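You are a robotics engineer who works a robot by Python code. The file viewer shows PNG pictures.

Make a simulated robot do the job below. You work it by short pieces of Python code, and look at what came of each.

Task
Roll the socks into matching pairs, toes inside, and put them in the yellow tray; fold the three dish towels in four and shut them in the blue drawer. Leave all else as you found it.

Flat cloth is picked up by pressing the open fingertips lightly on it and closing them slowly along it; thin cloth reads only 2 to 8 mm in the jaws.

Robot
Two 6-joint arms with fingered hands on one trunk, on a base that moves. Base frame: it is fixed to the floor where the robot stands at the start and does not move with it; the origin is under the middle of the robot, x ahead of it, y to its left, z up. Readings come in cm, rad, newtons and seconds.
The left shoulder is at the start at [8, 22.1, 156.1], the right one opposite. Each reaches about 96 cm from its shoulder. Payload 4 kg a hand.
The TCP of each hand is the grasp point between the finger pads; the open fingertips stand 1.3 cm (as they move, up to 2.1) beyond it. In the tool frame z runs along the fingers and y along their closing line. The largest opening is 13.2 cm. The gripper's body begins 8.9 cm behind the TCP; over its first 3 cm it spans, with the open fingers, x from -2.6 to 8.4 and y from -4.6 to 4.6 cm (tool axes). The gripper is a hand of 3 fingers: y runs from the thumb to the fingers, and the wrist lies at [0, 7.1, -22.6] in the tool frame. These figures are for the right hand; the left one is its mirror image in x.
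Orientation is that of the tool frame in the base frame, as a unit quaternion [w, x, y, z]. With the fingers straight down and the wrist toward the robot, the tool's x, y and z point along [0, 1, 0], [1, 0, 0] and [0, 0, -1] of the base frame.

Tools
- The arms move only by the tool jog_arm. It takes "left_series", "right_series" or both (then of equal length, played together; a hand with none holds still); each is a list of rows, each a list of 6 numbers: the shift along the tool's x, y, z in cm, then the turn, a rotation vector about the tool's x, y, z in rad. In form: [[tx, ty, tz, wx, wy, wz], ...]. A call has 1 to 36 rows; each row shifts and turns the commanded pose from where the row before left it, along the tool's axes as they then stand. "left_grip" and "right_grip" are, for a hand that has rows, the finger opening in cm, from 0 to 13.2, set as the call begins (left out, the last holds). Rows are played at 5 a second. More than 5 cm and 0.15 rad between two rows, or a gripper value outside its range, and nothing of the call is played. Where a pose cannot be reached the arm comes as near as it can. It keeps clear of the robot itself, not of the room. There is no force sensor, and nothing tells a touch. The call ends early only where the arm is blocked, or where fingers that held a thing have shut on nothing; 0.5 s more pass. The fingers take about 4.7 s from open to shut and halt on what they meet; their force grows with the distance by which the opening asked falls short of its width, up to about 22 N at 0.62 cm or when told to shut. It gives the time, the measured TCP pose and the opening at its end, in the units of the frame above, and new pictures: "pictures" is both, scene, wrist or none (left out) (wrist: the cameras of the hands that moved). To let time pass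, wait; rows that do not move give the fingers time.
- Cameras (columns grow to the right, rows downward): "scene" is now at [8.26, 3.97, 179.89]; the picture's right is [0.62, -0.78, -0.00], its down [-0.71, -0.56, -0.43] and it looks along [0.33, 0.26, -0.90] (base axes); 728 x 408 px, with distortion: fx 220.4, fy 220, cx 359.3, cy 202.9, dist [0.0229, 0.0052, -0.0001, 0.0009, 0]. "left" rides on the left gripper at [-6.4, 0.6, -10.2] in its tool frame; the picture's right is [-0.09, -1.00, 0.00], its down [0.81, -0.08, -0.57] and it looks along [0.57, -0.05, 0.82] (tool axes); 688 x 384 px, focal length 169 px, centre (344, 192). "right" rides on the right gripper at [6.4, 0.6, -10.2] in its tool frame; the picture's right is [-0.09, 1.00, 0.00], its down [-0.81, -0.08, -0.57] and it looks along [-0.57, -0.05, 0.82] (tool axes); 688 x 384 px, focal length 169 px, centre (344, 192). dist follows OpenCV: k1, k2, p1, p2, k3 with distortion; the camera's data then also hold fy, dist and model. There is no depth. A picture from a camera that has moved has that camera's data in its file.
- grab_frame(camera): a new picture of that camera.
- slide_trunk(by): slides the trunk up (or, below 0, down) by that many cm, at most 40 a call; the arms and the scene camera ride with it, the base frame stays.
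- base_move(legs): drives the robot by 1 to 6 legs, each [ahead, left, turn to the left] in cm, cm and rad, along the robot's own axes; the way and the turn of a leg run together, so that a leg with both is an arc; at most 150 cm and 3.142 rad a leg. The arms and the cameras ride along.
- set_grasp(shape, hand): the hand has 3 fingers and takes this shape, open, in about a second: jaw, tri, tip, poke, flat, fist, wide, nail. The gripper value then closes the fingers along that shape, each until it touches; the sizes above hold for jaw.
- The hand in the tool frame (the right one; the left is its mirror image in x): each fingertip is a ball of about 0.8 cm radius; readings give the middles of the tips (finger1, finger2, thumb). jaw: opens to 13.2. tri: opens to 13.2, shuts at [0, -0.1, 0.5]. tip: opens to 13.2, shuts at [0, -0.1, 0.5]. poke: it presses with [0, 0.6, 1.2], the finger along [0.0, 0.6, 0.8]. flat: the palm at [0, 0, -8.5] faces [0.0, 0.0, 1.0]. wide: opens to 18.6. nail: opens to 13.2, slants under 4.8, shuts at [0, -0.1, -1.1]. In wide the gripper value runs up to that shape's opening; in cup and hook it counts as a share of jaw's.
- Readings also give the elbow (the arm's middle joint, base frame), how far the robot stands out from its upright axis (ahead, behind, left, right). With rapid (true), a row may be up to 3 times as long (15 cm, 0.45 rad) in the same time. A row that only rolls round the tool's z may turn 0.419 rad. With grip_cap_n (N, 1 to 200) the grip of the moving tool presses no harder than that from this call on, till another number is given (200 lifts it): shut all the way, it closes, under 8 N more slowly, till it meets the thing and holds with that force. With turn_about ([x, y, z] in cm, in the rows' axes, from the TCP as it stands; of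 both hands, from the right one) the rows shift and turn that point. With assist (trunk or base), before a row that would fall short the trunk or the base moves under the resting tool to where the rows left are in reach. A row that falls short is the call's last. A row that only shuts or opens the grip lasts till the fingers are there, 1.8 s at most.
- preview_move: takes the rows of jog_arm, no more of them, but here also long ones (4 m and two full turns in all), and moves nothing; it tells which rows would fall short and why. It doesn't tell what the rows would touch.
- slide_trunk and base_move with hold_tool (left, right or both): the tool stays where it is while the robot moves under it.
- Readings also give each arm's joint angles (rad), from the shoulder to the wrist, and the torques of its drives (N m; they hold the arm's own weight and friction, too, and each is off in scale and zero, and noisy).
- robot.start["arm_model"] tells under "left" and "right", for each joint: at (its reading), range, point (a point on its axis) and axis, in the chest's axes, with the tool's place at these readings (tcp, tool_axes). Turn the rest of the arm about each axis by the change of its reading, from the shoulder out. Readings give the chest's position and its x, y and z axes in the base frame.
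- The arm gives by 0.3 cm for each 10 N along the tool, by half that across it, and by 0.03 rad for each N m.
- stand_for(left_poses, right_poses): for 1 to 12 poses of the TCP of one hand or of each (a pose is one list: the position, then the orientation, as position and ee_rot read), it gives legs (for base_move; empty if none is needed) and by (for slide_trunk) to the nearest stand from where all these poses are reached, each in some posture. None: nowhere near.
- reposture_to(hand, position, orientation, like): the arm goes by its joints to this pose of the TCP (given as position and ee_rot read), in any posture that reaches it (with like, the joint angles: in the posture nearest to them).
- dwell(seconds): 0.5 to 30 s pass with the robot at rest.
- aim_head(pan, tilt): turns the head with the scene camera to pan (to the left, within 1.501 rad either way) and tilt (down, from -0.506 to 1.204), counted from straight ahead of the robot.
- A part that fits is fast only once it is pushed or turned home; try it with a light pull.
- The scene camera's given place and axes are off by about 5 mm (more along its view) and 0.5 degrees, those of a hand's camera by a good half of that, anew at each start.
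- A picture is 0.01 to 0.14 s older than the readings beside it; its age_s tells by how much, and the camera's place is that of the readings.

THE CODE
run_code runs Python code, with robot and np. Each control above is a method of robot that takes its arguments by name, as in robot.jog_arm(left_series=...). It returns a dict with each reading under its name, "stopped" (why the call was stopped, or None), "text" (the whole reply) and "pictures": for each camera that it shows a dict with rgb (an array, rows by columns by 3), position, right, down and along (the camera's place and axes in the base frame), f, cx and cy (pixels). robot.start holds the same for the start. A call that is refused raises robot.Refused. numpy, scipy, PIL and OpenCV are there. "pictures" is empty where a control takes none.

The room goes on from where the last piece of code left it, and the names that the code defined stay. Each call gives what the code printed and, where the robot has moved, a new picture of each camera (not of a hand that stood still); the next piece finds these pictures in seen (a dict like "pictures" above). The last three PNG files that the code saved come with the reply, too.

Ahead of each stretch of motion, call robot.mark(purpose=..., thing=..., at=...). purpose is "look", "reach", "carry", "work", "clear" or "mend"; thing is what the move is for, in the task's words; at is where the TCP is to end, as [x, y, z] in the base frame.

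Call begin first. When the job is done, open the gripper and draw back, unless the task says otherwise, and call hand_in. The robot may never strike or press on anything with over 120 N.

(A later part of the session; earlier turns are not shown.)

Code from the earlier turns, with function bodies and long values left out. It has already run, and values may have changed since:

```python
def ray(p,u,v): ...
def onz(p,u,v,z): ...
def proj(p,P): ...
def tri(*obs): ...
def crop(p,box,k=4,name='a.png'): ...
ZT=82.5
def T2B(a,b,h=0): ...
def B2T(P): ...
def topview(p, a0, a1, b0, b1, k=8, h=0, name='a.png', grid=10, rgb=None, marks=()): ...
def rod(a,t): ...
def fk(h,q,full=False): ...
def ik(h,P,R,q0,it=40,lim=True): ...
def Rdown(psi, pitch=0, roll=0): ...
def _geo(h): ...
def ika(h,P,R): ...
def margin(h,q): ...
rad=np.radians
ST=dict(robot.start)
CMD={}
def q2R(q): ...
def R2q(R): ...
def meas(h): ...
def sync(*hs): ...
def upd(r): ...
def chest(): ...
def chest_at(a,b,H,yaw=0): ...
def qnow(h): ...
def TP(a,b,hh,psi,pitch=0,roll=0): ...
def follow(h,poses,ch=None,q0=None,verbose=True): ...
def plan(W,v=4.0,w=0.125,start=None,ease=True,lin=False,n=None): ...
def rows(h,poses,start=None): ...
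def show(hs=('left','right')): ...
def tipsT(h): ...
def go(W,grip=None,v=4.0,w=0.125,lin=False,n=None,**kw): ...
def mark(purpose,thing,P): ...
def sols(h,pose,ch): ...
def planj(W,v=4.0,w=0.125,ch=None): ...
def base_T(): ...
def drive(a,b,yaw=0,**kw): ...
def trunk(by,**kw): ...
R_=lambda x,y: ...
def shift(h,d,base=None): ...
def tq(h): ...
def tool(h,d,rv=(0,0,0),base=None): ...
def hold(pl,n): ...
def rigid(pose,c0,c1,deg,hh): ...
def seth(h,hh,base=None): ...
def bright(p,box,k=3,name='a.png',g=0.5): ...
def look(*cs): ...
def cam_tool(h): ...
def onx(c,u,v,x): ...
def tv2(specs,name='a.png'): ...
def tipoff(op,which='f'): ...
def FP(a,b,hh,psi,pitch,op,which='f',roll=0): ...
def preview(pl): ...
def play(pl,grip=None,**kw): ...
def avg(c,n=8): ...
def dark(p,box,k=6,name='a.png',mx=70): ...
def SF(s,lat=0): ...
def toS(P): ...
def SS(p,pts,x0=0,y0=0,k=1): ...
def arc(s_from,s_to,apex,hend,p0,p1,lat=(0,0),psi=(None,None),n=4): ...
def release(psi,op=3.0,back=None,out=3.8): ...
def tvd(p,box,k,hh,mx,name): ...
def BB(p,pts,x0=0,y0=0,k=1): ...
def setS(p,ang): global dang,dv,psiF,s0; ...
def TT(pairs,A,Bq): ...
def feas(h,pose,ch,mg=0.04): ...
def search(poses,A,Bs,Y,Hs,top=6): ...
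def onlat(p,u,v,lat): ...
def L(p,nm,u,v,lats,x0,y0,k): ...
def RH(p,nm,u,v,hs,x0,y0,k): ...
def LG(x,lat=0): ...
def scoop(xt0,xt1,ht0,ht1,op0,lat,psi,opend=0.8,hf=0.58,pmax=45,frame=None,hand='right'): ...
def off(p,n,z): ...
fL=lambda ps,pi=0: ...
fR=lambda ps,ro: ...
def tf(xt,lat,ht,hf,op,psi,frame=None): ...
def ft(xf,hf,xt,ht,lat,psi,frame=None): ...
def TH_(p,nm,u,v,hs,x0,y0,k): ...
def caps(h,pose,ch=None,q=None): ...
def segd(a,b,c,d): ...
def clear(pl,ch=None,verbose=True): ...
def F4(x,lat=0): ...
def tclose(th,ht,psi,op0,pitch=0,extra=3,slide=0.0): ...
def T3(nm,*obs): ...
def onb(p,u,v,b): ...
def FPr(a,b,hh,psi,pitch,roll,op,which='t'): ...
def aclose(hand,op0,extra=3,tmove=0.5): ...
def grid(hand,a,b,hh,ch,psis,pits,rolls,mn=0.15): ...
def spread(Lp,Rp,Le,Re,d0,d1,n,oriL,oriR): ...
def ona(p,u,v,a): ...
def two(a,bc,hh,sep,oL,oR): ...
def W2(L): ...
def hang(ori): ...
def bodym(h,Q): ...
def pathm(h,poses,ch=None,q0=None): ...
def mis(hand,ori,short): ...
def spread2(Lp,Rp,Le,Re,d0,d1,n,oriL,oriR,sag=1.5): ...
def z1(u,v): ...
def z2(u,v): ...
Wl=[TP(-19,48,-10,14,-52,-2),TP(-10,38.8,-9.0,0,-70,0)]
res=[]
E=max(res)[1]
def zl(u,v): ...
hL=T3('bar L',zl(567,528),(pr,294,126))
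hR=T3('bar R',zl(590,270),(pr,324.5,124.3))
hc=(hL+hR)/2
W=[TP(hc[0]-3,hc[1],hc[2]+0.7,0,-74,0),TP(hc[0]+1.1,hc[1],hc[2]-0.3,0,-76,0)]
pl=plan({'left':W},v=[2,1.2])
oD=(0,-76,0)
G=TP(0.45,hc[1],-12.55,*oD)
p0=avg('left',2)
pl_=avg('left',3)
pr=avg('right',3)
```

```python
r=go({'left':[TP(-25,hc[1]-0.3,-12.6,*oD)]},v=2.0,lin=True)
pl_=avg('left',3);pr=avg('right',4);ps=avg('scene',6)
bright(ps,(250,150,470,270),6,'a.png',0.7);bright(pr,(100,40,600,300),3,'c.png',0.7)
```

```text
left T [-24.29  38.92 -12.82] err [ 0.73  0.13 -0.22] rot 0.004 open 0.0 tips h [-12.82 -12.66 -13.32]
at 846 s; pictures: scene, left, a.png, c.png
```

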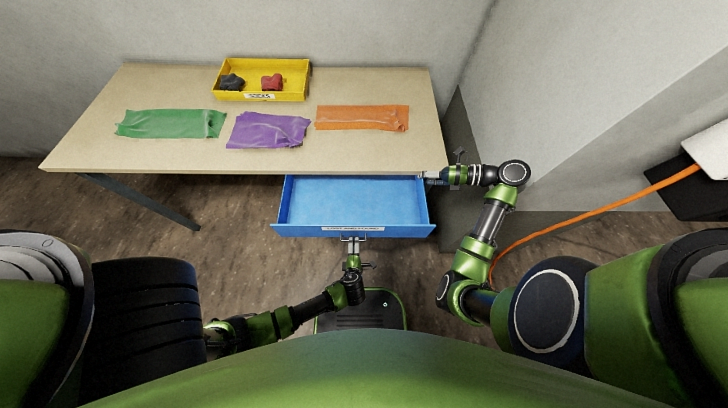

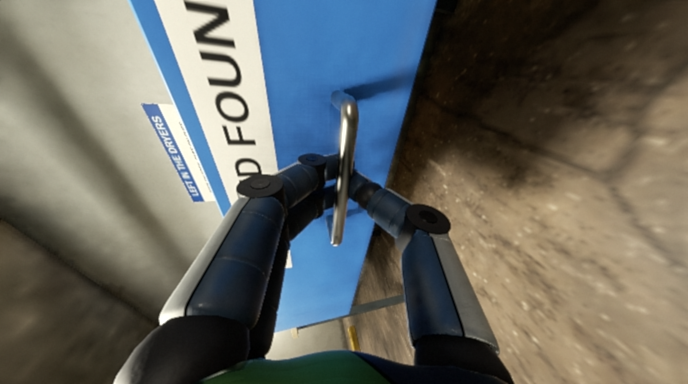

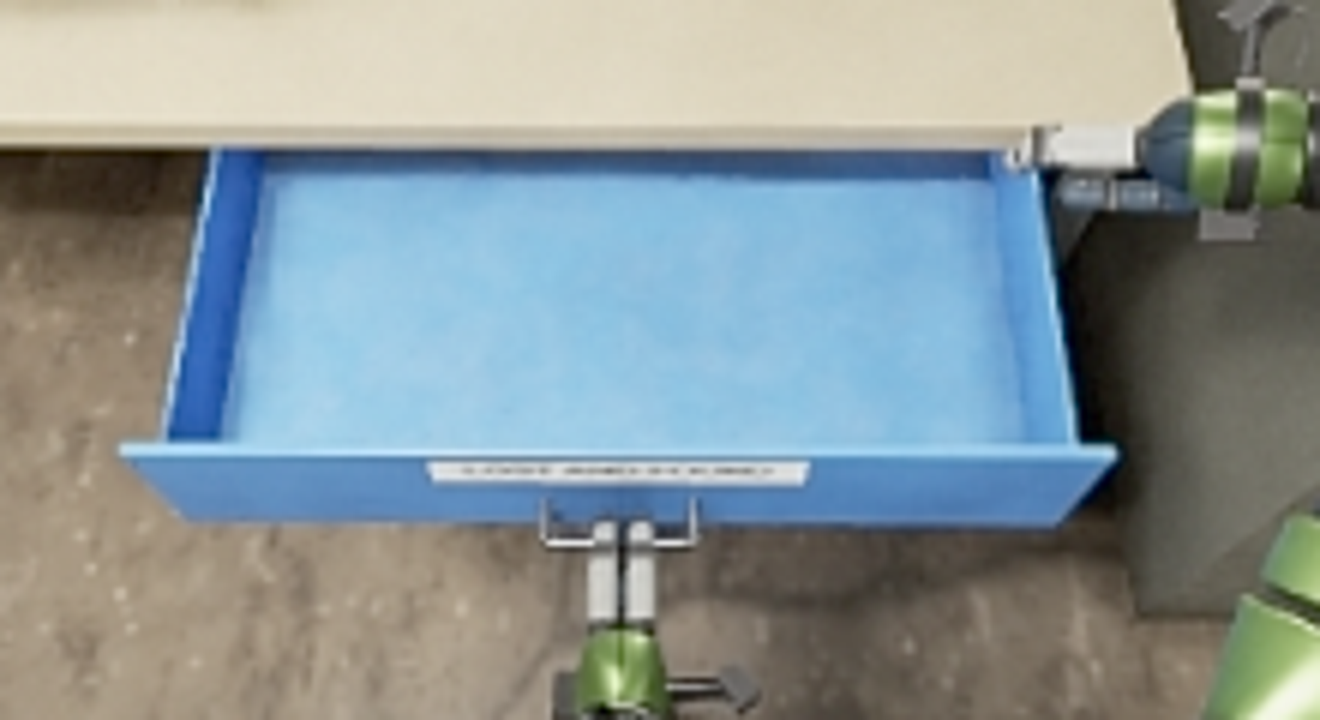

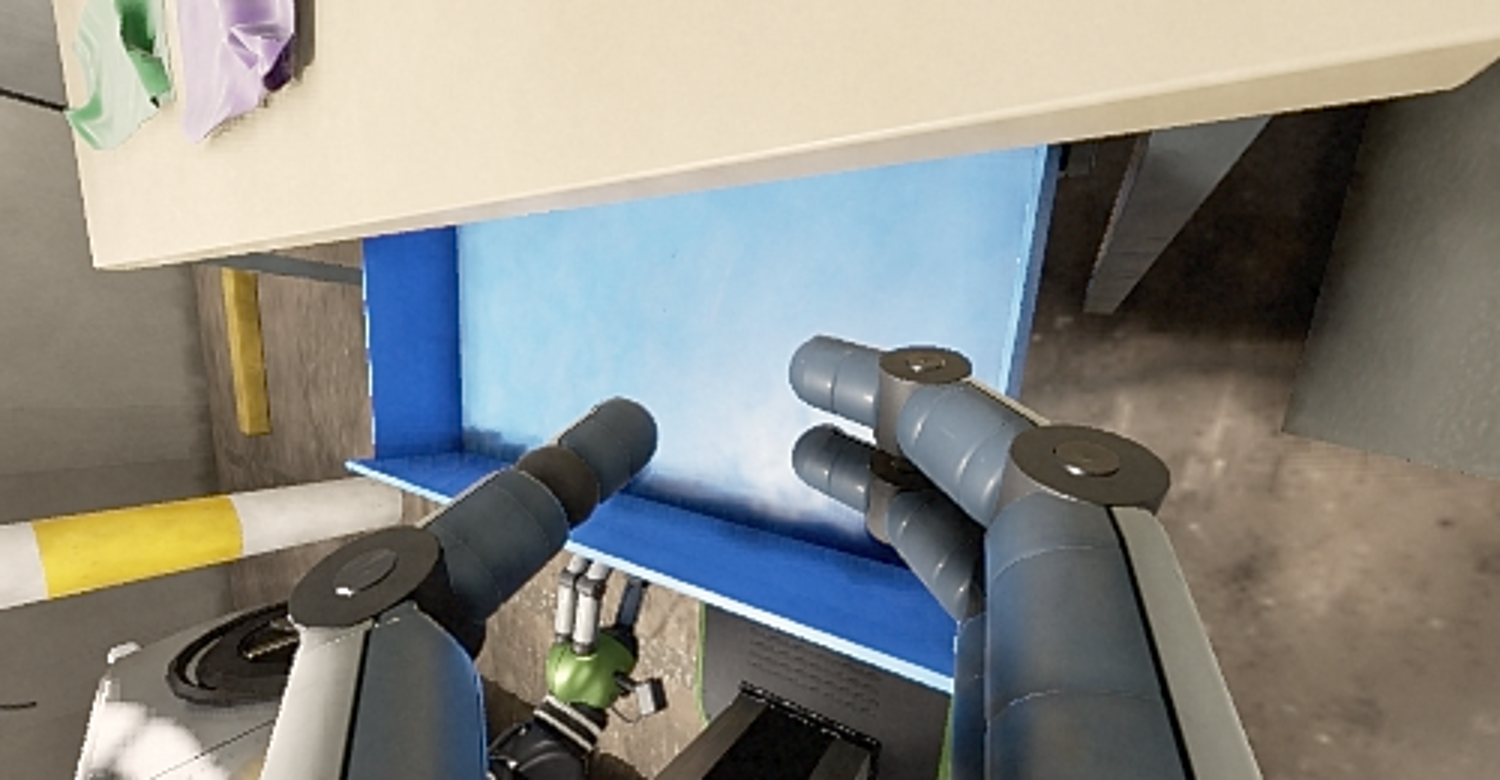

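```python
def zs(u,v): return (ps,250+u/6,150+v/6)
def zr(u,v): return (pr,100+u/3,40+v/3)
T3('panel top L',zs(120,448),zr(346,464))
for hh in (-15,-16,-17): print('floor L edge',hh,B2T(onz(*zs(222,435),ZT+hh)).round(1),B2T(onz(*zs(262,160),ZT+hh)).round(1),B2T(onz(*zr(460,300),ZT+hh)).round(1),'corner',B2T(onz(*zr(463,452),ZT+hh)).round(1),'R',B2T(onz(*zs(1022,435),ZT+hh)).round(1),B2T(onz(*zr(1020,230),ZT+hh)).round(1))
for hh in (-5,-6,-7): print('side top',hh,B2T(onz(*zs(165,435),ZT+hh)).round(1),B2T(onz(*zr(368,350),ZT+hh)).round(1),'R',B2T(onz(*zs(1078,435),ZT+hh)).round(1),B2T(onz(*zr(1035,230),ZT+hh)).round(1))
# mast front edges
for (u,v) in [(745,685),(878,745)]: print('mast foot',[B2T(onz(*zr(u,v),z)).round(1) for z in (25,30,35)])
pl=plan({'left':[TP(-37,38.7,-12.6,*oD)]},v=2);follow('left',pl['left']);print(pathm('left',pl['left']))
```

```text
panel top L [-21.9  69.7  -3.2] [0.46 0.46]
floor L edge -15 [-16.8  67.5 -15. ] [  6.7  67.9 -15. ] [ -3.3  68.4 -15. ] corner [-21.5  68.8 -15. ] R [-16.6  10.1 -15. ] [  0.4  11.  -15. ]
floor L edge -16 [-16.4  67.8 -16. ] [  7.4  68.2 -16. ] [ -3.1  70.2 -16. ] corner [-21.9  70.5 -16. ] R [-16.2   9.8 -16. ] [  0.6  11.1 -16. ]
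floor L edge -17 [-16.   68.2 -17. ] [  8.1  68.6 -17. ] [ -3.   71.9 -17. ] corner [-22.3  72.3 -17. ] R [-15.8   9.5 -17. ] [  0.8  11.1 -17. ]
side top -5 [-20.8  67.6  -5. ] [-9.5 68.2 -5. ] R [-20.5   9.5  -5. ] [-2.1  9.5 -5. ]
side top -6 [-20.4  67.9  -6. ] [-9.6 70.6 -6. ] R [-20.1   9.2  -6. ] [-1.9  9.6 -6. ]
side top -7 [-20.   68.3  -7. ] [-9.7 73.  -7. ] R [-19.7   8.9  -7. ] [-1.6  9.6 -7. ]
mast foot [array([-69. ,  49.4, -57.5]), array([-65. ,  46.7, -52.5]), array([-61.1,  44. , -47.5])]
mast foot [array([-68.9,  23.6, -57.5]), array([-65. ,  22.6, -52.5]), array([-61.1,  21.6, -47.5])]
left n 8 margins [0.14 0.73 0.89 2.2  0.6  1.12] maxstep 0.09 end [-1.73 -0.42  1.68 -0.63 -1.41  1.88] min|q6| 1.10
(0.14, 12.8, 0.09)
at 846 s; pictures: none, as the robot has not moved
```

```python
for a in (-30.5,-33.2,-35.8):
    r=go({'left':[TP(a,38.8,-12.65,*oD)]},v=1.3,lin=True)
    e=B2T(meas('left')[0])[0]-a
    if e>1.15 or r['stopped']: print('stop',e,r['stopped']);break
pr=avg('right',4);ps=avg('scene',6)
bright(ps,(250,150,470,290),6,'a.png',0.7)
```

```text
left T [-29.77  38.96 -12.88] err [ 0.74  0.07 -0.23] rot 0.002 open 0.0 tips h [-12.76 -12.72 -13.19]
left T [-32.54  38.96 -12.91] err [ 0.67  0.08 -0.26] rot 0.002 open 0.0 tips h [-12.79 -12.75 -13.26]
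left T [-34.88  38.97 -12.93] err [ 0.93  0.06 -0.28] rot 0.005 open 0.0 tips h [-12.81 -12.72 -13.28]
at 850 s; pictures: scene, left, a.png
```

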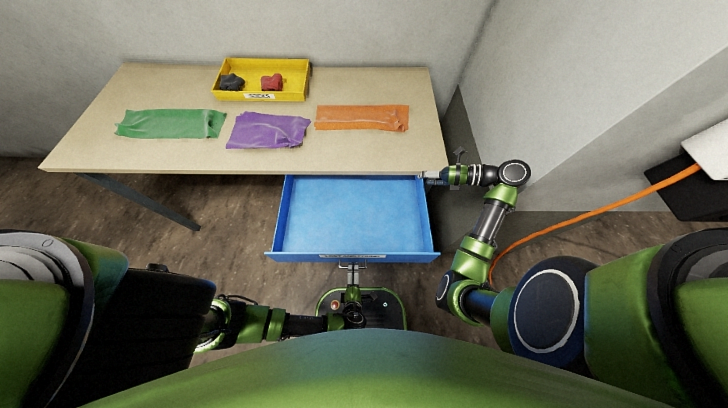

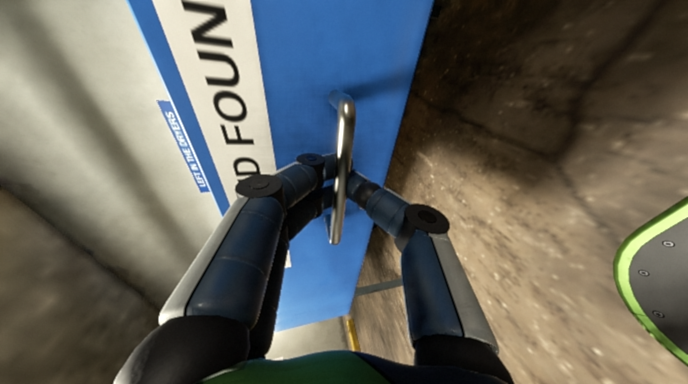

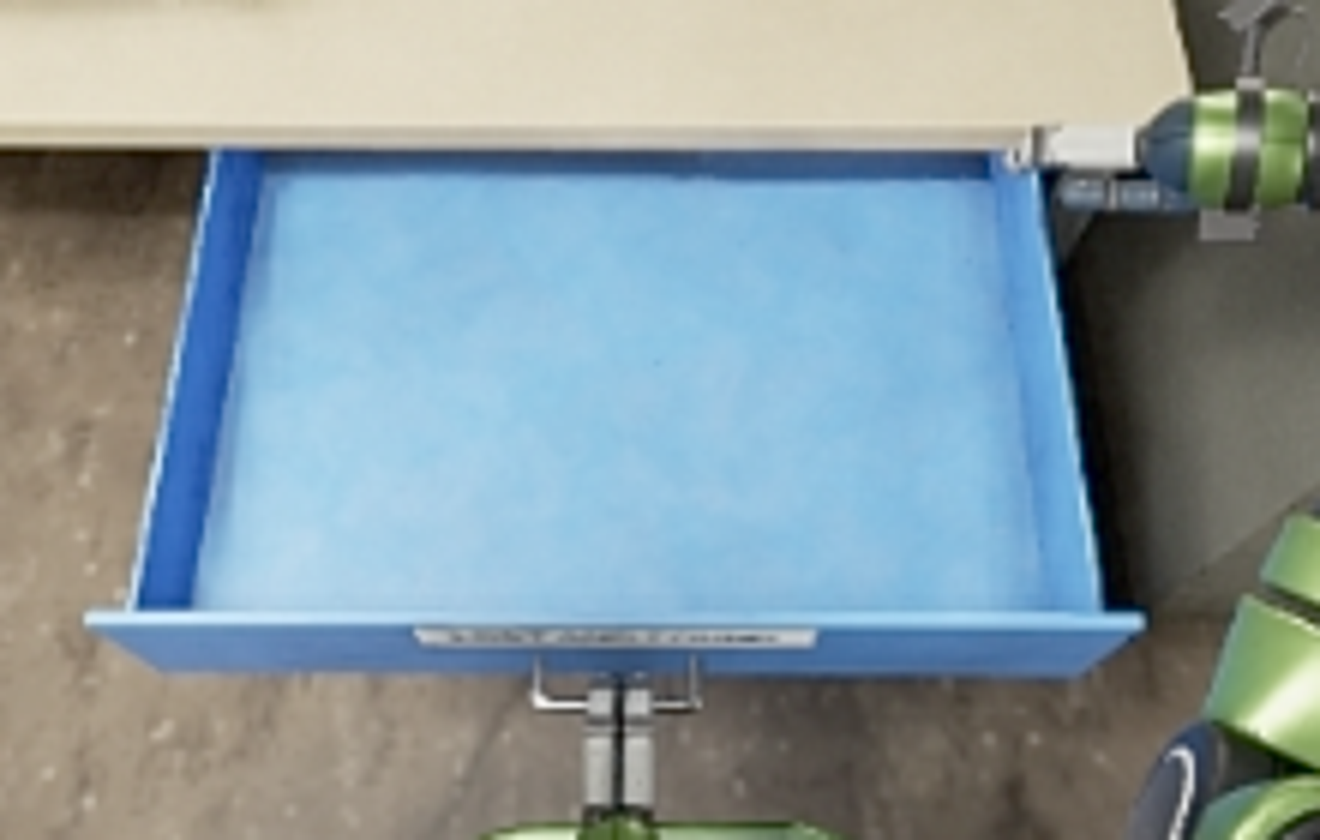

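```python
def FN(far,aF,aN,b,hh,rF,rN,pF=0,pN=0,dpsi=0):
    "poses of both hands on a line along a; far = name of the far hand; r>0: fingers point forward"
    out={}
    for hand,a,r_,p_ in ((far,aF,rF,pF),('right' if far=='left' else 'left',aN,rN,pN)):
        s=1 if hand=='left' else -1
        out[hand]=TP(a,b,hh,90*s+dpsi,p_,-s*r_)
    return out
def ev(Ps,ch):
    m=min(feas(h,P[h],ch) for P in Ps for h in P)
    if m<0: return m,-9
    c=min(clear({h:[P[h]] for h in P},ch,verbose=False)[0] for P in Ps)
    return m,c
import time;t0=time.time()
res=[]
for far in ('left','right'):
  for rF,rN in ((0,25),(5,32),(-8,20)):
    for ba in (-40,):
      for db in (-10,0,10):
        for yaw in (-0.25,0,0.25):
          for H in (126,134,142):
            ch=chest_at(ba,35.5+db,H,yaw)
            m,c=ev([FN(far,36,25,35.5,0.8,rF,rN)],ch)
            res.append((round(float(m),2),float(c),far,rF,rN,ba,db,yaw,H))
print(time.time()-t0)
for x in sorted([x for x in res if x[1]>1.0],reverse=True)[:14]:print(x)
print([x for x in sorted(res,reverse=True) if x[7]==0][:8])
```

```text
0.08638143539428711
(0.44, 1.8, 'right', 5, 32, -40, 0, 0.25, 126)
(0.44, 1.8, 'left', 5, 32, -40, 0, -0.25, 126)
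(0.42, 3.8, 'right', 5, 32, -40, -10, 0.25, 126)
(0.42, 3.8, 'left', 5, 32, -40, 10, -0.25, 126)
(0.42, 1.7, 'right', 0, 25, -40, 0, 0.25, 126)
(0.42, 1.6, 'left', 0, 25, -40, 0, -0.25, 126)
(0.4, 3.5, 'right', 5, 32, -40, 0, 0.25, 134)
(0.4, 3.5, 'left', 5, 32, -40, 0, -0.25, 134)
(0.25, 3.4, 'right', 0, 25, -40, -10, 0.25, 126)
(0.25, 3.4, 'left', 0, 25, -40, 10, -0.25, 126)
(0.22, 3.4, 'right', 0, 25, -40, 0, 0.25, 134)
(0.22, 3.4, 'left', 0, 25, -40, 0, -0.25, 134)
(0.2, 2.4, 'right', -8, 20, -40, 0, 0.25, 126)
(0.2, 2.4, 'left', -8, 20, -40, 0, -0.25, 126)
[(0.3, 0.9, 'right', 5, 32, -40, 10, 0, 126), (0.3, 0.8, 'left', 5, 32, -40, -10, 0, 126), (0.12, 3.8, 'left', 5, 32, -40, 0, 0, 126), (0.11, 3.8, 'right', 5, 32, -40, 0, 0, 126), (0.04, 1.6, 'right', 0, 25, -40, 10, 0, 126), (0.04, 1.5, 'left', 0, 25, -40, -10, 0, 126), (-9.0, -9.0, 'right', 5, 32, -40, 10, 0, 142), (-9.0, -9.0, 'right', 5, 32, -40, 10, 0, 134)]
at 850 s; pictures: none, as the robot has not moved
```

```python
res=[]
for rF,rN in ((5,30),(8,33),(10,30)):
  for yaw in (-0.15,-0.25,-0.35):
    for db in (5,10,15):
      for H in (128,132,136):
        ch=chest_at(-41,35.5+db,H,yaw)
        m,c=ev([FN('left',36,25,35.5,hh,rF,rN,0,0) for hh in (0.8,8)],ch)
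        res.append((round(float(m),2),float(c),rF,rN,db,yaw,H))
for x in sorted([x for x in res if x[1]>2.5],reverse=True)[:8]:print(x)
res=[]
for ba in (-56,-62,-68,-74):
  for bb in (25,30,35,40,45):
    for H in (128,132,136,140):
        ch=chest_at(ba,bb,H,-0.25)
        m,c=ev([FN('left',-10.5,-21.5,b,hh,5,30) for b,hh in ((14,7),(24,-3),(35,-13),(35,2))],ch)
        res.append((round(float(m),2),float(c),ba,bb,H))
for x in sorted([x for x in res if x[1]>1.5],reverse=True)[:8]:print(x)
res=[]
for ba in (-56,-62,-68,-74):
  for bb in (55,60,65,70,75):
    for H in (128,132,136,140):
        ch=chest_at(ba,bb,H,-0.25)
        m,c=ev([FN('left',-10.5,-21.5,b,hh,5,30) for b,hh in ((64,7),(54,-3),(43,-13),(43,2))],ch)
        res.append((round(float(m),2),float(c),ba,bb,H))
for x in sorted([x for x in res if x[1]>1.5],reverse=True)[:5]:print(x)
```

```text
(0.47, 3.3, 8, 33, 10, -0.35, 128)
(0.45, 3.4, 5, 30, 10, -0.35, 128)
(0.45, 2.6, 8, 33, 5, -0.25, 128)
(0.44, 3.3, 8, 33, 10, -0.35, 132)
(0.42, 2.6, 5, 30, 5, -0.25, 128)
(0.41, 3.3, 8, 33, 15, -0.35, 128)
(0.41, 2.9, 8, 33, 5, -0.35, 136)
(0.38, 3.3, 8, 33, 10, -0.25, 128)
(0.45, 2.4, -74, 35, 136)
(0.38, 3.4, -74, 40, 136)
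(0.37, 2.1, -74, 35, 132)
(0.34, 3.4, -62, 35, 136)
(0.34, 2.6, -68, 35, 132)
(0.33, 3.1, -68, 35, 140)
(0.32, 3.4, -62, 35, 140)
(0.32, 3.4, -68, 45, 140)
(0.32, 3.4, -62, 65, 136)
(0.31, 3.4, -56, 65, 136)
(0.31, 1.7, -62, 60, 140)
(0.3, 3.4, -56, 65, 140)
(0.3, 3.4, -62, 65, 140)
at 850 s; pictures: none, as the robot has not moved
```

```python
def relpose(pose,tgt,H=None):
    "the pose now that becomes `pose` after driving to tgt=(a,b,yaw) and sliding the trunk to H"
    cp,cR=chest();tp,tR=chest_at(tgt[0],tgt[1],H or cp[2],tgt[2])
    P,R=pose;return cp+cR@(tR.T@(P-tp)),cR@tR.T@R
stand=(-41,45.5,-0.28)
pre=FN('left',35.5,24.8,35.5,9,8,33)
Lr=relpose(pre['left'],stand);Rr=relpose(pre['right'],stand);print(B2T(Lr[0]),B2T(Rr[0]))
mark('clear','blue drawer',TP(-38.3,39,-12.6,*oD))
pl0={'left':[TP(-35.2,38.9,-12.7,*oD)]*6+plan({'left':[TP(-38.3,39,-12.5,*oD)]},v=1.1,start={'left':TP(-35.2,38.9,-12.7,*oD)})['left']}
st={'left':pl0['left'][-1],'right':CMD['right']}
Wl=[TP(-38,44,-5,8,-64,0),TP(-33,48,4,25,-45,-3),TP(-14,50,11,60,-20,-8),Lr]
Wr=[TP(-10,14.5,9.8,-80,29,30),TP(-9,16,9.6,-79,26,31),TP(-5,24,9.3,-77,16,32),Rr]
pl1=plan({'left':Wl,'right':Wr},v=3.6,w=0.14,start=st)
full={'left':pl0['left']+pl1['left'],'right':[CMD['right']]*len(pl0['left'])+pl1['right']}
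print(len(full['left']),pathm('left',full['left']),pathm('right',full['right']));clear(full);print(preview(full))
```

```text
[14.57 48.08  8.71] [ 4.3  45.07  8.75]
31 (-0.29, 2.8, 0.26) (0.13, 7.7, 0.09)
clearance (np.float64(2.8), 29, 'body', 'cam')
left hand would fall short: row 18, 19, 20, 21, 22, 23 (row 18: joint 5 at its end (1 is at the shoulder); short by 1.8 cm and 0.07 rad; another posture of the arm reaches the last pose; with assist the robot looks for a place from which the rows are in reach)
False
at 850 s; pictures: scene
```

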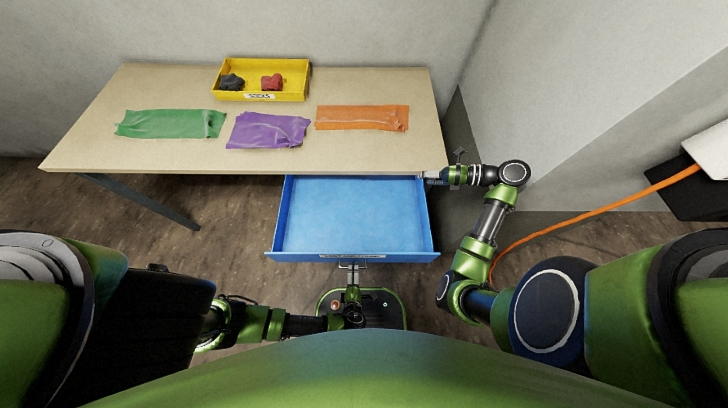

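```python
res=[]
for w2 in [(-35,48,2,15,-68,0),(-35,48,2,30,-60,-15),(-35,52,2,30,-65,-10),(-35,44,2,10,-75,0)]:
  for w3 in [(-14,50,5,45,-40,-20),(-14,50,5,60,-25,-30),(-10,52,5,60,-25,-25),(-12,52,5,40,-45,-10)]:
    for w4 in [(3,50,7.5,85,-12,-18),(2,50,7,75,-15,-20)]:
        Wl=[TP(-38.3,42,-5,6,-72,0),TP(*w2),TP(*w3),TP(*w4),Lr]
        m=pathm('left',pl0['left']+plan({'left':Wl},v=3.8,w=0.145,start=st)['left']);res.append((m,w2,w3,w4))
res.sort(reverse=True)
for x in res[:4]:print(x)
_,w2,w3,w4=res[0]
Wl=[TP(-38.3,42,-5,6,-72,0),TP(*w2),TP(*w3),TP(*w4),Lr]
Wr=[TP(-10,14.5,9.8,-80,29,30),TP(-9.5,15.5,9.7,-79,27,31),TP(-7,21,9.4,-77,19,32),TP(-2,32,9,-76,9,33),Rr]
pl1=plan({'left':Wl,'right':Wr},v=3.6,w=0.14,start=st)
full={'left':pl0['left']+pl1['left'],'right':[CMD['right']]*len(pl0['left'])+pl1['right']}
print(len(full['left']),pathm('left',full['left']),pathm('right',full['right']));clear(full);print(preview(full))
```

```text
((0.07, 3.8, 0.3), (-35, 44, 2, 10, -75, 0), (-10, 52, 5, 60, -25, -25), (2, 50, 7, 75, -15, -20))
((0.07, 3.6, 0.31), (-35, 48, 2, 15, -68, 0), (-10, 52, 5, 60, -25, -25), (3, 50, 7.5, 85, -12, -18))
((0.07, 3.6, 0.31), (-35, 48, 2, 15, -68, 0), (-10, 52, 5, 60, -25, -25), (2, 50, 7, 75, -15, -20))
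((0.07, 3.6, 0.31), (-35, 44, 2, 10, -75, 0), (-10, 52, 5, 60, -25, -25), (3, 50, 7.5, 85, -12, -18))
31 (0.07, 3.7, 0.31) (0.13, 7.7, 0.11)
clearance (np.float64(2.7), 29, 'body', 'cam')
True
at 850 s; pictures: scene
```

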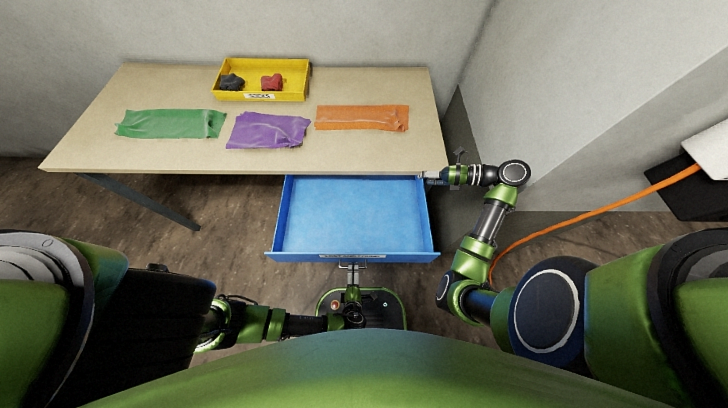

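```python
DF=-33.1
def boxes():
    return {'top':((0.3,68),(0,160),(-3.9,-0.35)),'panel':((DF,DF+1.2),(7,70.5),(-17.8,-3.2)),'sideR':((DF,3),(9,10.2),(-16,-4.6)),'sideL':((DF,3),(67.6,68.8),(-16,-4.6)),'floor':((DF,3),(9,68.8),(-16.5,-15.2))}
def hpts(h,op):
    m=1 if h=='right' else -1
    L=[('tip',(1.2,op/2+0.8,0.5),0.8),('tip',(-1.2,op/2+0.8,0.5),0.8),('tip',(0,-op/2-0.85,0.4),0.8)]
    for x in (1.2,-1.2): L+=[('kn',(x,2.6+op*0.45,-1.0),1.0),('kn',(x,3.9+op*0.3,-4),1.2),('kn',(x,3.6+op*0.1,-8),1.2)]
    L+=[('th',(0,-2.6-op*0.45,-1.6),1.0),('th',(0,-3.9-op*0.3,-4.3),1.3),('th',(0,-3.6-op*0.1,-8),1.3),('cam',(6.4*m,0.6,-10.2),2.3)]
    L+=[('body',(0,y,-10.5),2.8) for y in (-1.8,1.8)]+[('body',(0,0,z),4.2) for z in (-14,-18)]+[('wrist',(0,0,-22.6),5.5),('wrist',(0,7.1,-22.6),5.5)]
    return L
def room(pl,op=0,skip=()):
    out=[]
    for h in pl:
        best=(99,)
        for i,(P,R) in enumerate(pl[h]):
            for nm,p,r_ in hpts(h,op):
                X=B2T(P+R@np.array(p))
                for bn,B in boxes().items():
                    if (nm,bn) in skip: continue
                    d=np.linalg.norm([max(B[k][0]-X[k],0,X[k]-B[k][1]) for k in range(3)])-r_
                    if d<best[0]: best=(round(float(d),1),i,nm,bn)
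        out.append((h,best))
    return out
print(room(pl1,4.5))
mark('reach','orange dish towel',pre['left'])
r=play(full,grip={'left':4.5,'right':4.5})
```

```text
[('left', (2.0, 6, 'th', 'panel')), ('right', (7.1, 17, 'tip', 'top'))]
left T [14.68 48.12  8.59] err [ 0.12  0.03 -0.12] rot 0.003 open 4.42 tips h [8.21 7.92 8.22]
right T [ 4.43 45.16  8.58] err [ 0.14  0.06 -0.17] rot 0.004 open 4.45 tips h [8.86 7.42 8.28]
at 856 s; pictures: scene, right, left
```

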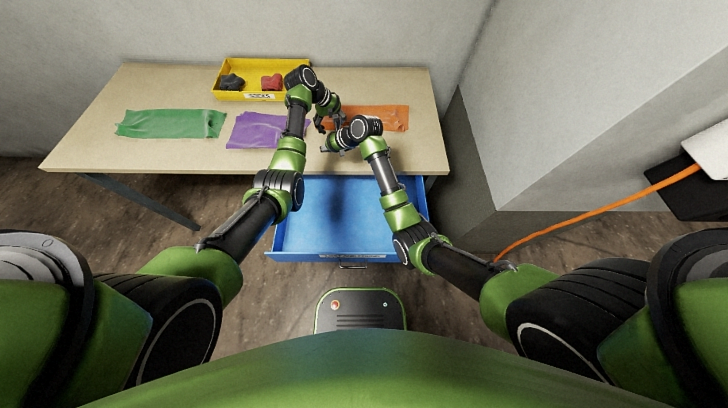

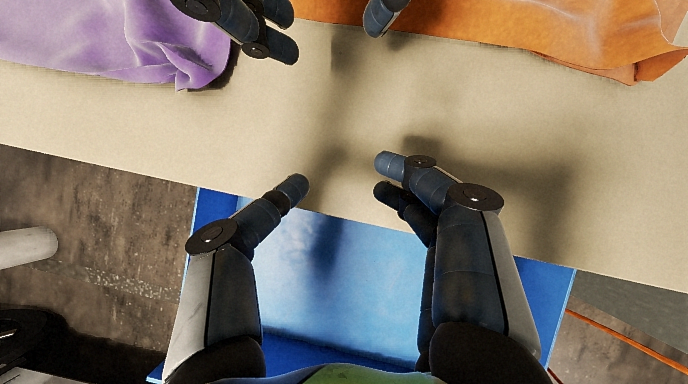

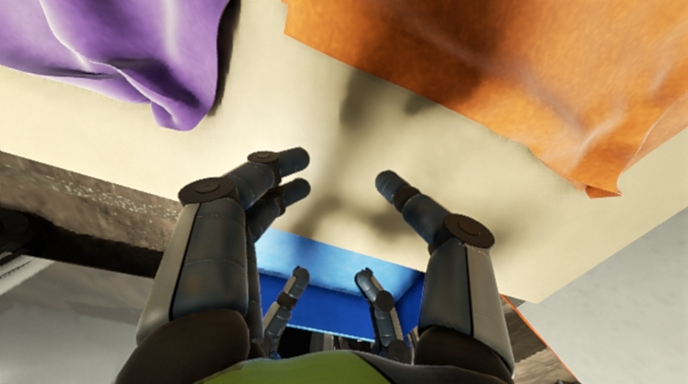

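```python
r=drive(*stand);show();print(r['stopped'],B2T(np.array(ST['left_elbow'])),B2T(np.array(ST['right_elbow'])))
pr=avg('right',4);ps=avg('scene',6);pl_=avg('left',4)
tv2([(pr,(12,48,8,64),14,0.3,0.7),(pl_,(12,48,8,64),14,0.3,0.7)],'c.png')
tv2([(ps,(12,48,8,64),18,0.3,0.7)],'b.png')
```

```text
base [-41.27  45.59  -0.28]
left T [35.42 35.55  8.76] err [0. 0. 0.] rot 0.000 open 4.42 tips h [8.4  8.1  8.38]
right T [24.77 35.67  8.71] err [0. 0. 0.] rot 0.000 open 4.45 tips h [9.   7.55 8.41]
None [ 0.22 54.53 26.2 ] [-20.23  24.74  17.4 ]
at 858 s; pictures: scene, right, left, c.png, b.png
```

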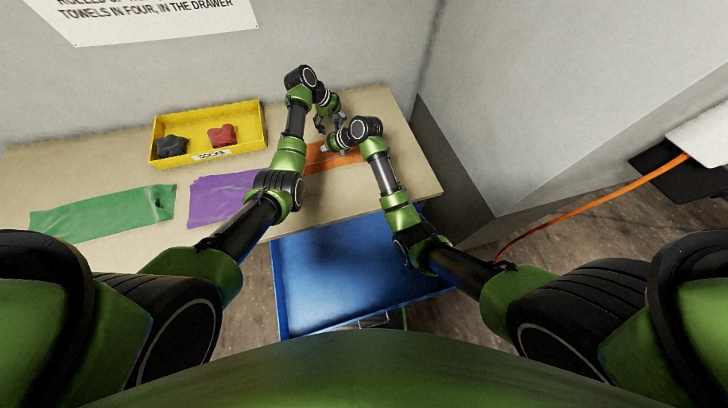

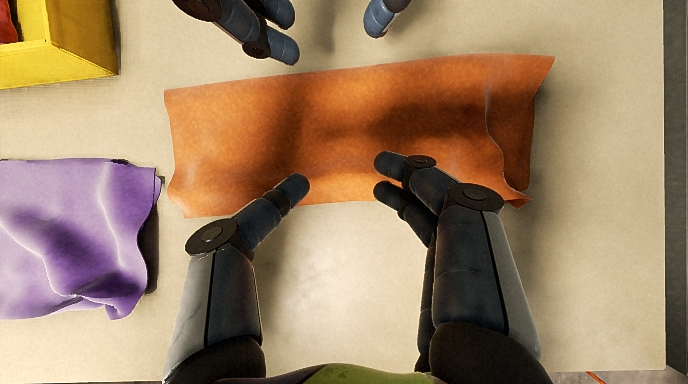

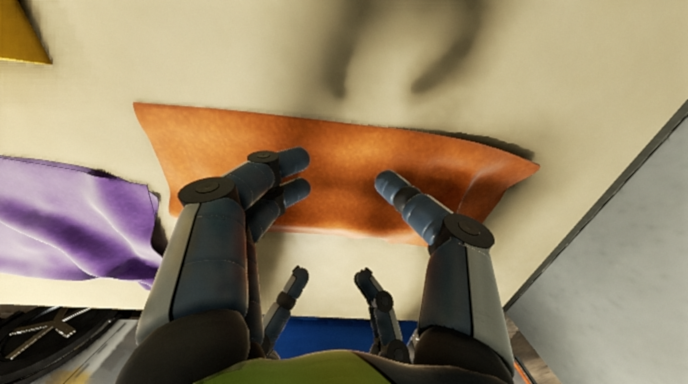

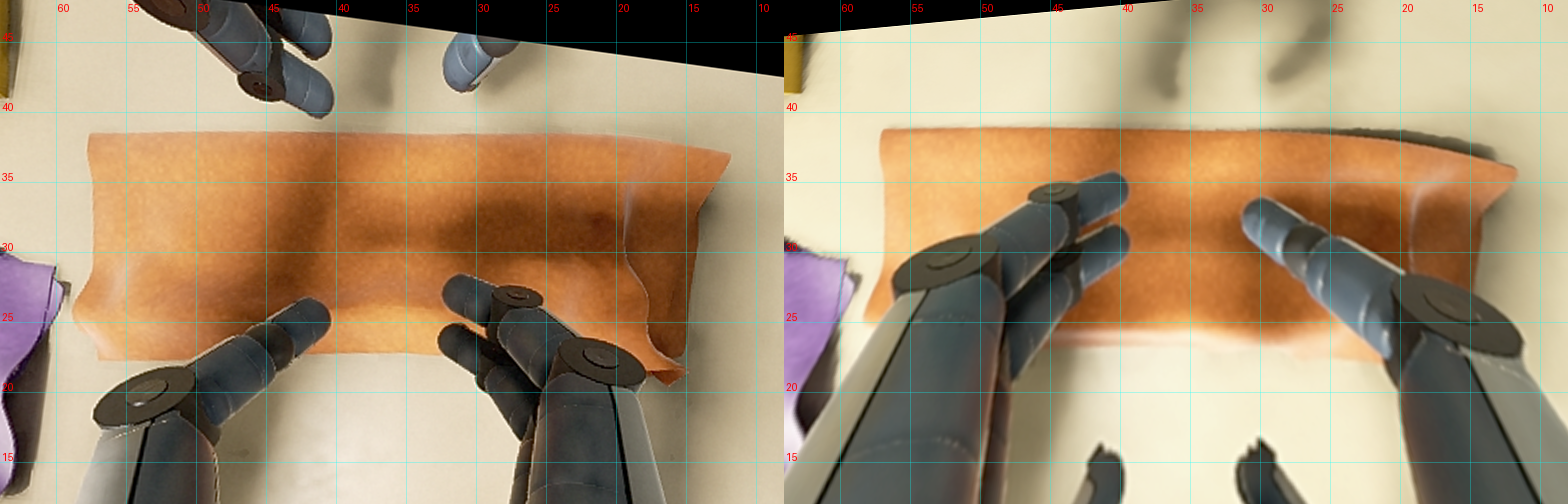

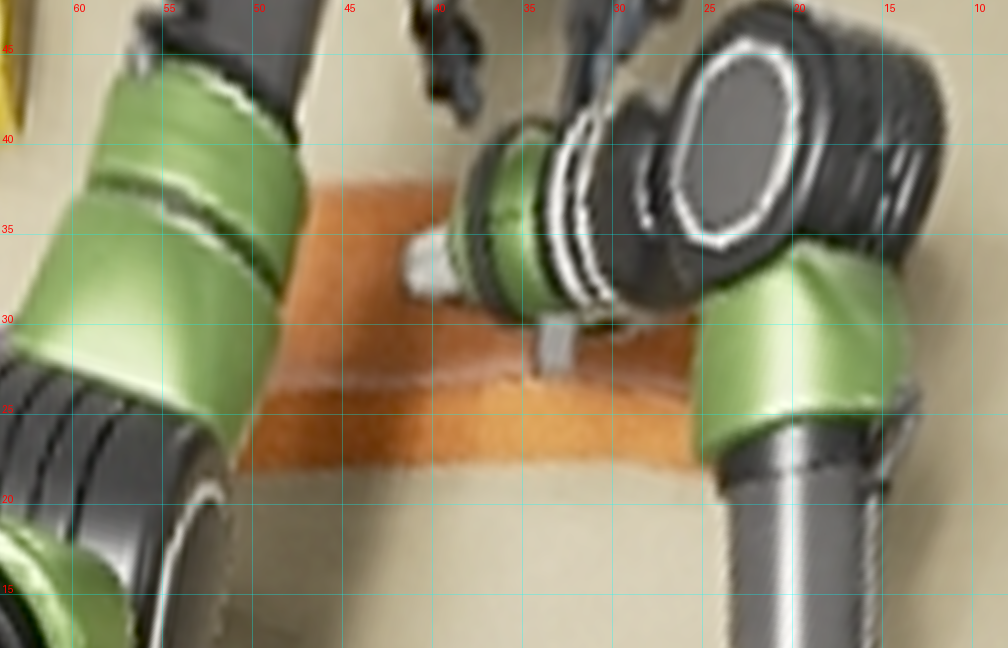

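```python
def rp(hand,a,b,ht,roll,op,pitch=None,dpsi=0):
    "ridge pinch pose: thumb and the lower finger at mean height ht, midway over (a,b)"
    s=1 if hand=='left' else -1
    if pitch is None: pitch=-np.degrees(np.arcsin(1.2*np.sin(rad(abs(roll)))/6.1))
    R=TP(0,0,0,90*s+dpsi,pitch,-s*roll)[1]
    f=tipoff(op,'f');t=R@tipoff(op,'t');fs=[R@(f+np.array([x,0,0])) for x in (1.2,-1.2)];fl=min(fs,key=lambda v:v[2])
    mid=(t+R@f)/2;P=T2B(a,b,ht)-np.array([mid[0],mid[1],(t[2]+fl[2])/2])
    return P,R
bm=35.4;aF=36.2;aN=26.0
def pose2(ht,op,bm=None,aF=None,aN=None,rF=8,rN=33):
    return {'left':rp('left',aF,bm,ht,rF,op),'right':rp('right',aN,bm,ht,rN,op)}
A=[pose2(3.2,4.5,bm,aF,aN),pose2(0.36,4.5,bm,aF,aN)]
pl=plan({h:[x[h] for x in A] for h in A[0]},v=[2,0.8]);print(pathm('left',pl['left']),pathm('right',pl['right']));clear(pl)
mark('reach','orange dish towel',A[-1]['left'])
r=play(pl);print(tipsT('left'),tipsT('right'))
pr=avg('right',3);pl_=avg('left',3)
bright(pr,(150,0,550,280),3,'a.png',0.7);bright(pl_,(150,60,550,330),3,'c.png',0.7)
```

```text
(0.59, 31.5, 0.07) (0.65, 19.6, 0.05)
clearance (np.float64(2.7), 2, 'body', 'cam')
left T [36.4  35.43  1.1 ] err [ 0.26 -0.04  0.18] rot 0.003 open 4.47 tips h [0.8  0.51 0.65]
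right T [26.   35.45  1.37] err [0.26 0.02 0.28] rot 0.007 open 4.42 tips h [1.98 0.65 0.74]
[[37.64 38.5   0.8 ]
 [35.23 38.53  0.51]
 [36.46 32.34  0.65]] [[27.25 32.56  1.98]
 [25.31 32.18  0.65]
 [26.18 38.51  0.74]]
at 861 s; pictures: scene, right, left, a.png, c.png
```

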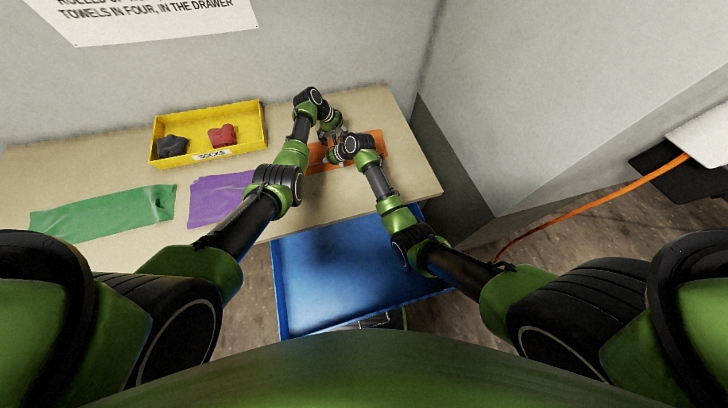

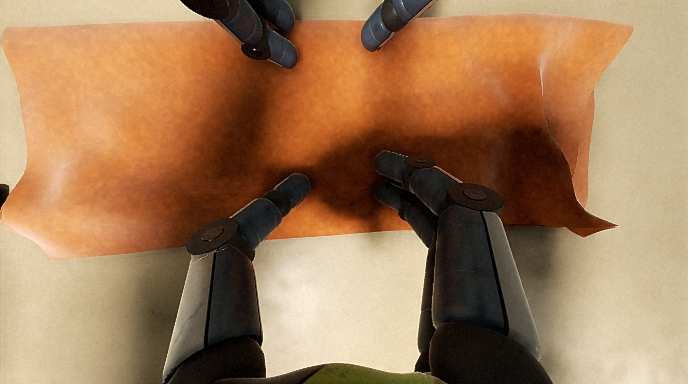

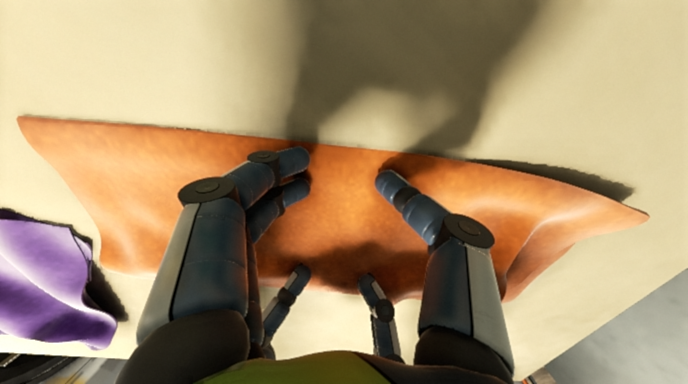

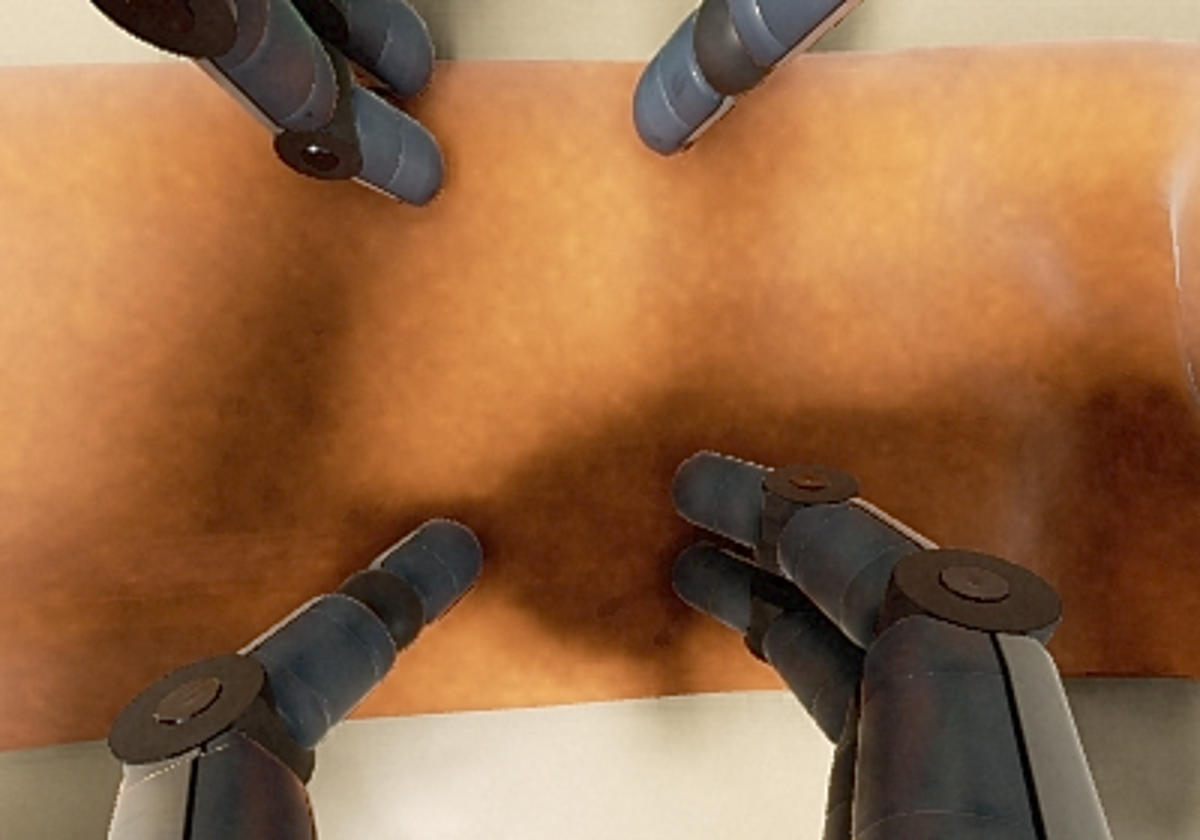

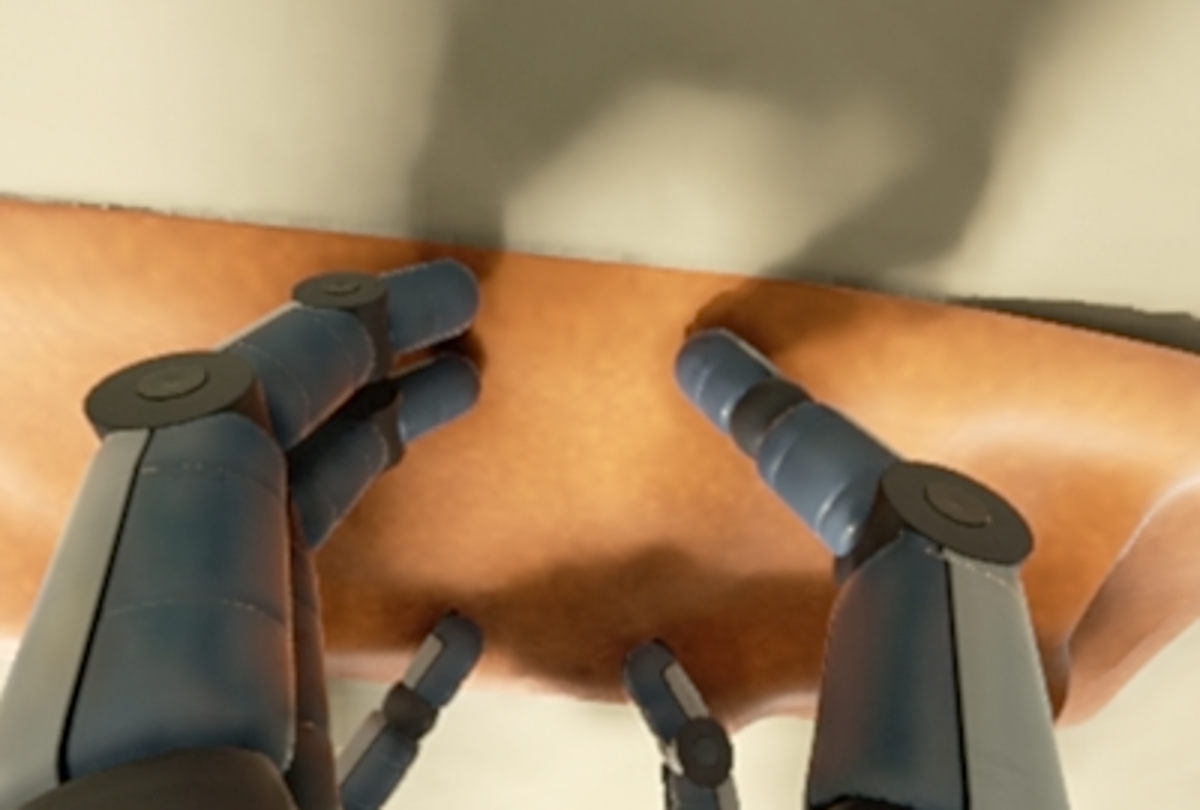

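```python
def close2(op0,ht,*args,**kw):
    N=int(np.ceil(op0/0.56));S=[pose2(ht,max(0,op0-0.56*k),*args,**kw) for k in range(1,N+1)];S+=[S[-1]]*3
    return {h:[x[h] for x in S] for h in S[0]}
mark('work','orange dish towel',TP(aF,bm,25,90,0,-8))
r=play(close2(4.5,0.33,bm,aF,aN),grip={'left':0,'right':0},grip_cap_n=14);print(r['stopped'])
p0=avg('right',2);bright(p0,(150,0,550,280),3,'b.png',0.7)
r=go({h:[shift(h,[0,0,1.5]),shift(h,[0,0,5])] for h in ('left','right')},v=[0.6,1.4])
pr=avg('right',3);pl_=avg('left',3)
bright(pr,(150,0,550,280),3,'a.png',0.7);bright(pl_,(150,60,550,330),3,'c.png',0.7)
```

```text
left T [36.43 35.41  1.11] err [ 0.29 -0.07  0.22] rot 0.003 open 0.0 tips h [0.58 0.45 0.62]
right T [26.05 35.37  1.31] err [ 0.3  -0.06  0.25] rot 0.008 open 0.0 tips h [1.48 0.59 0.95]
None
left T [36.19 35.35  5.73] err [ 0.04 -0.1  -0.16] rot 0.004 open 0.0 tips h [5.2  5.07 5.39]
right T [25.83 35.36  5.87] err [ 0.08 -0.05 -0.19] rot 0.005 open 0.0 tips h [6.03 5.21 5.51]
at 868 s; pictures: scene, right, left, b.png, a.png, c.png
```

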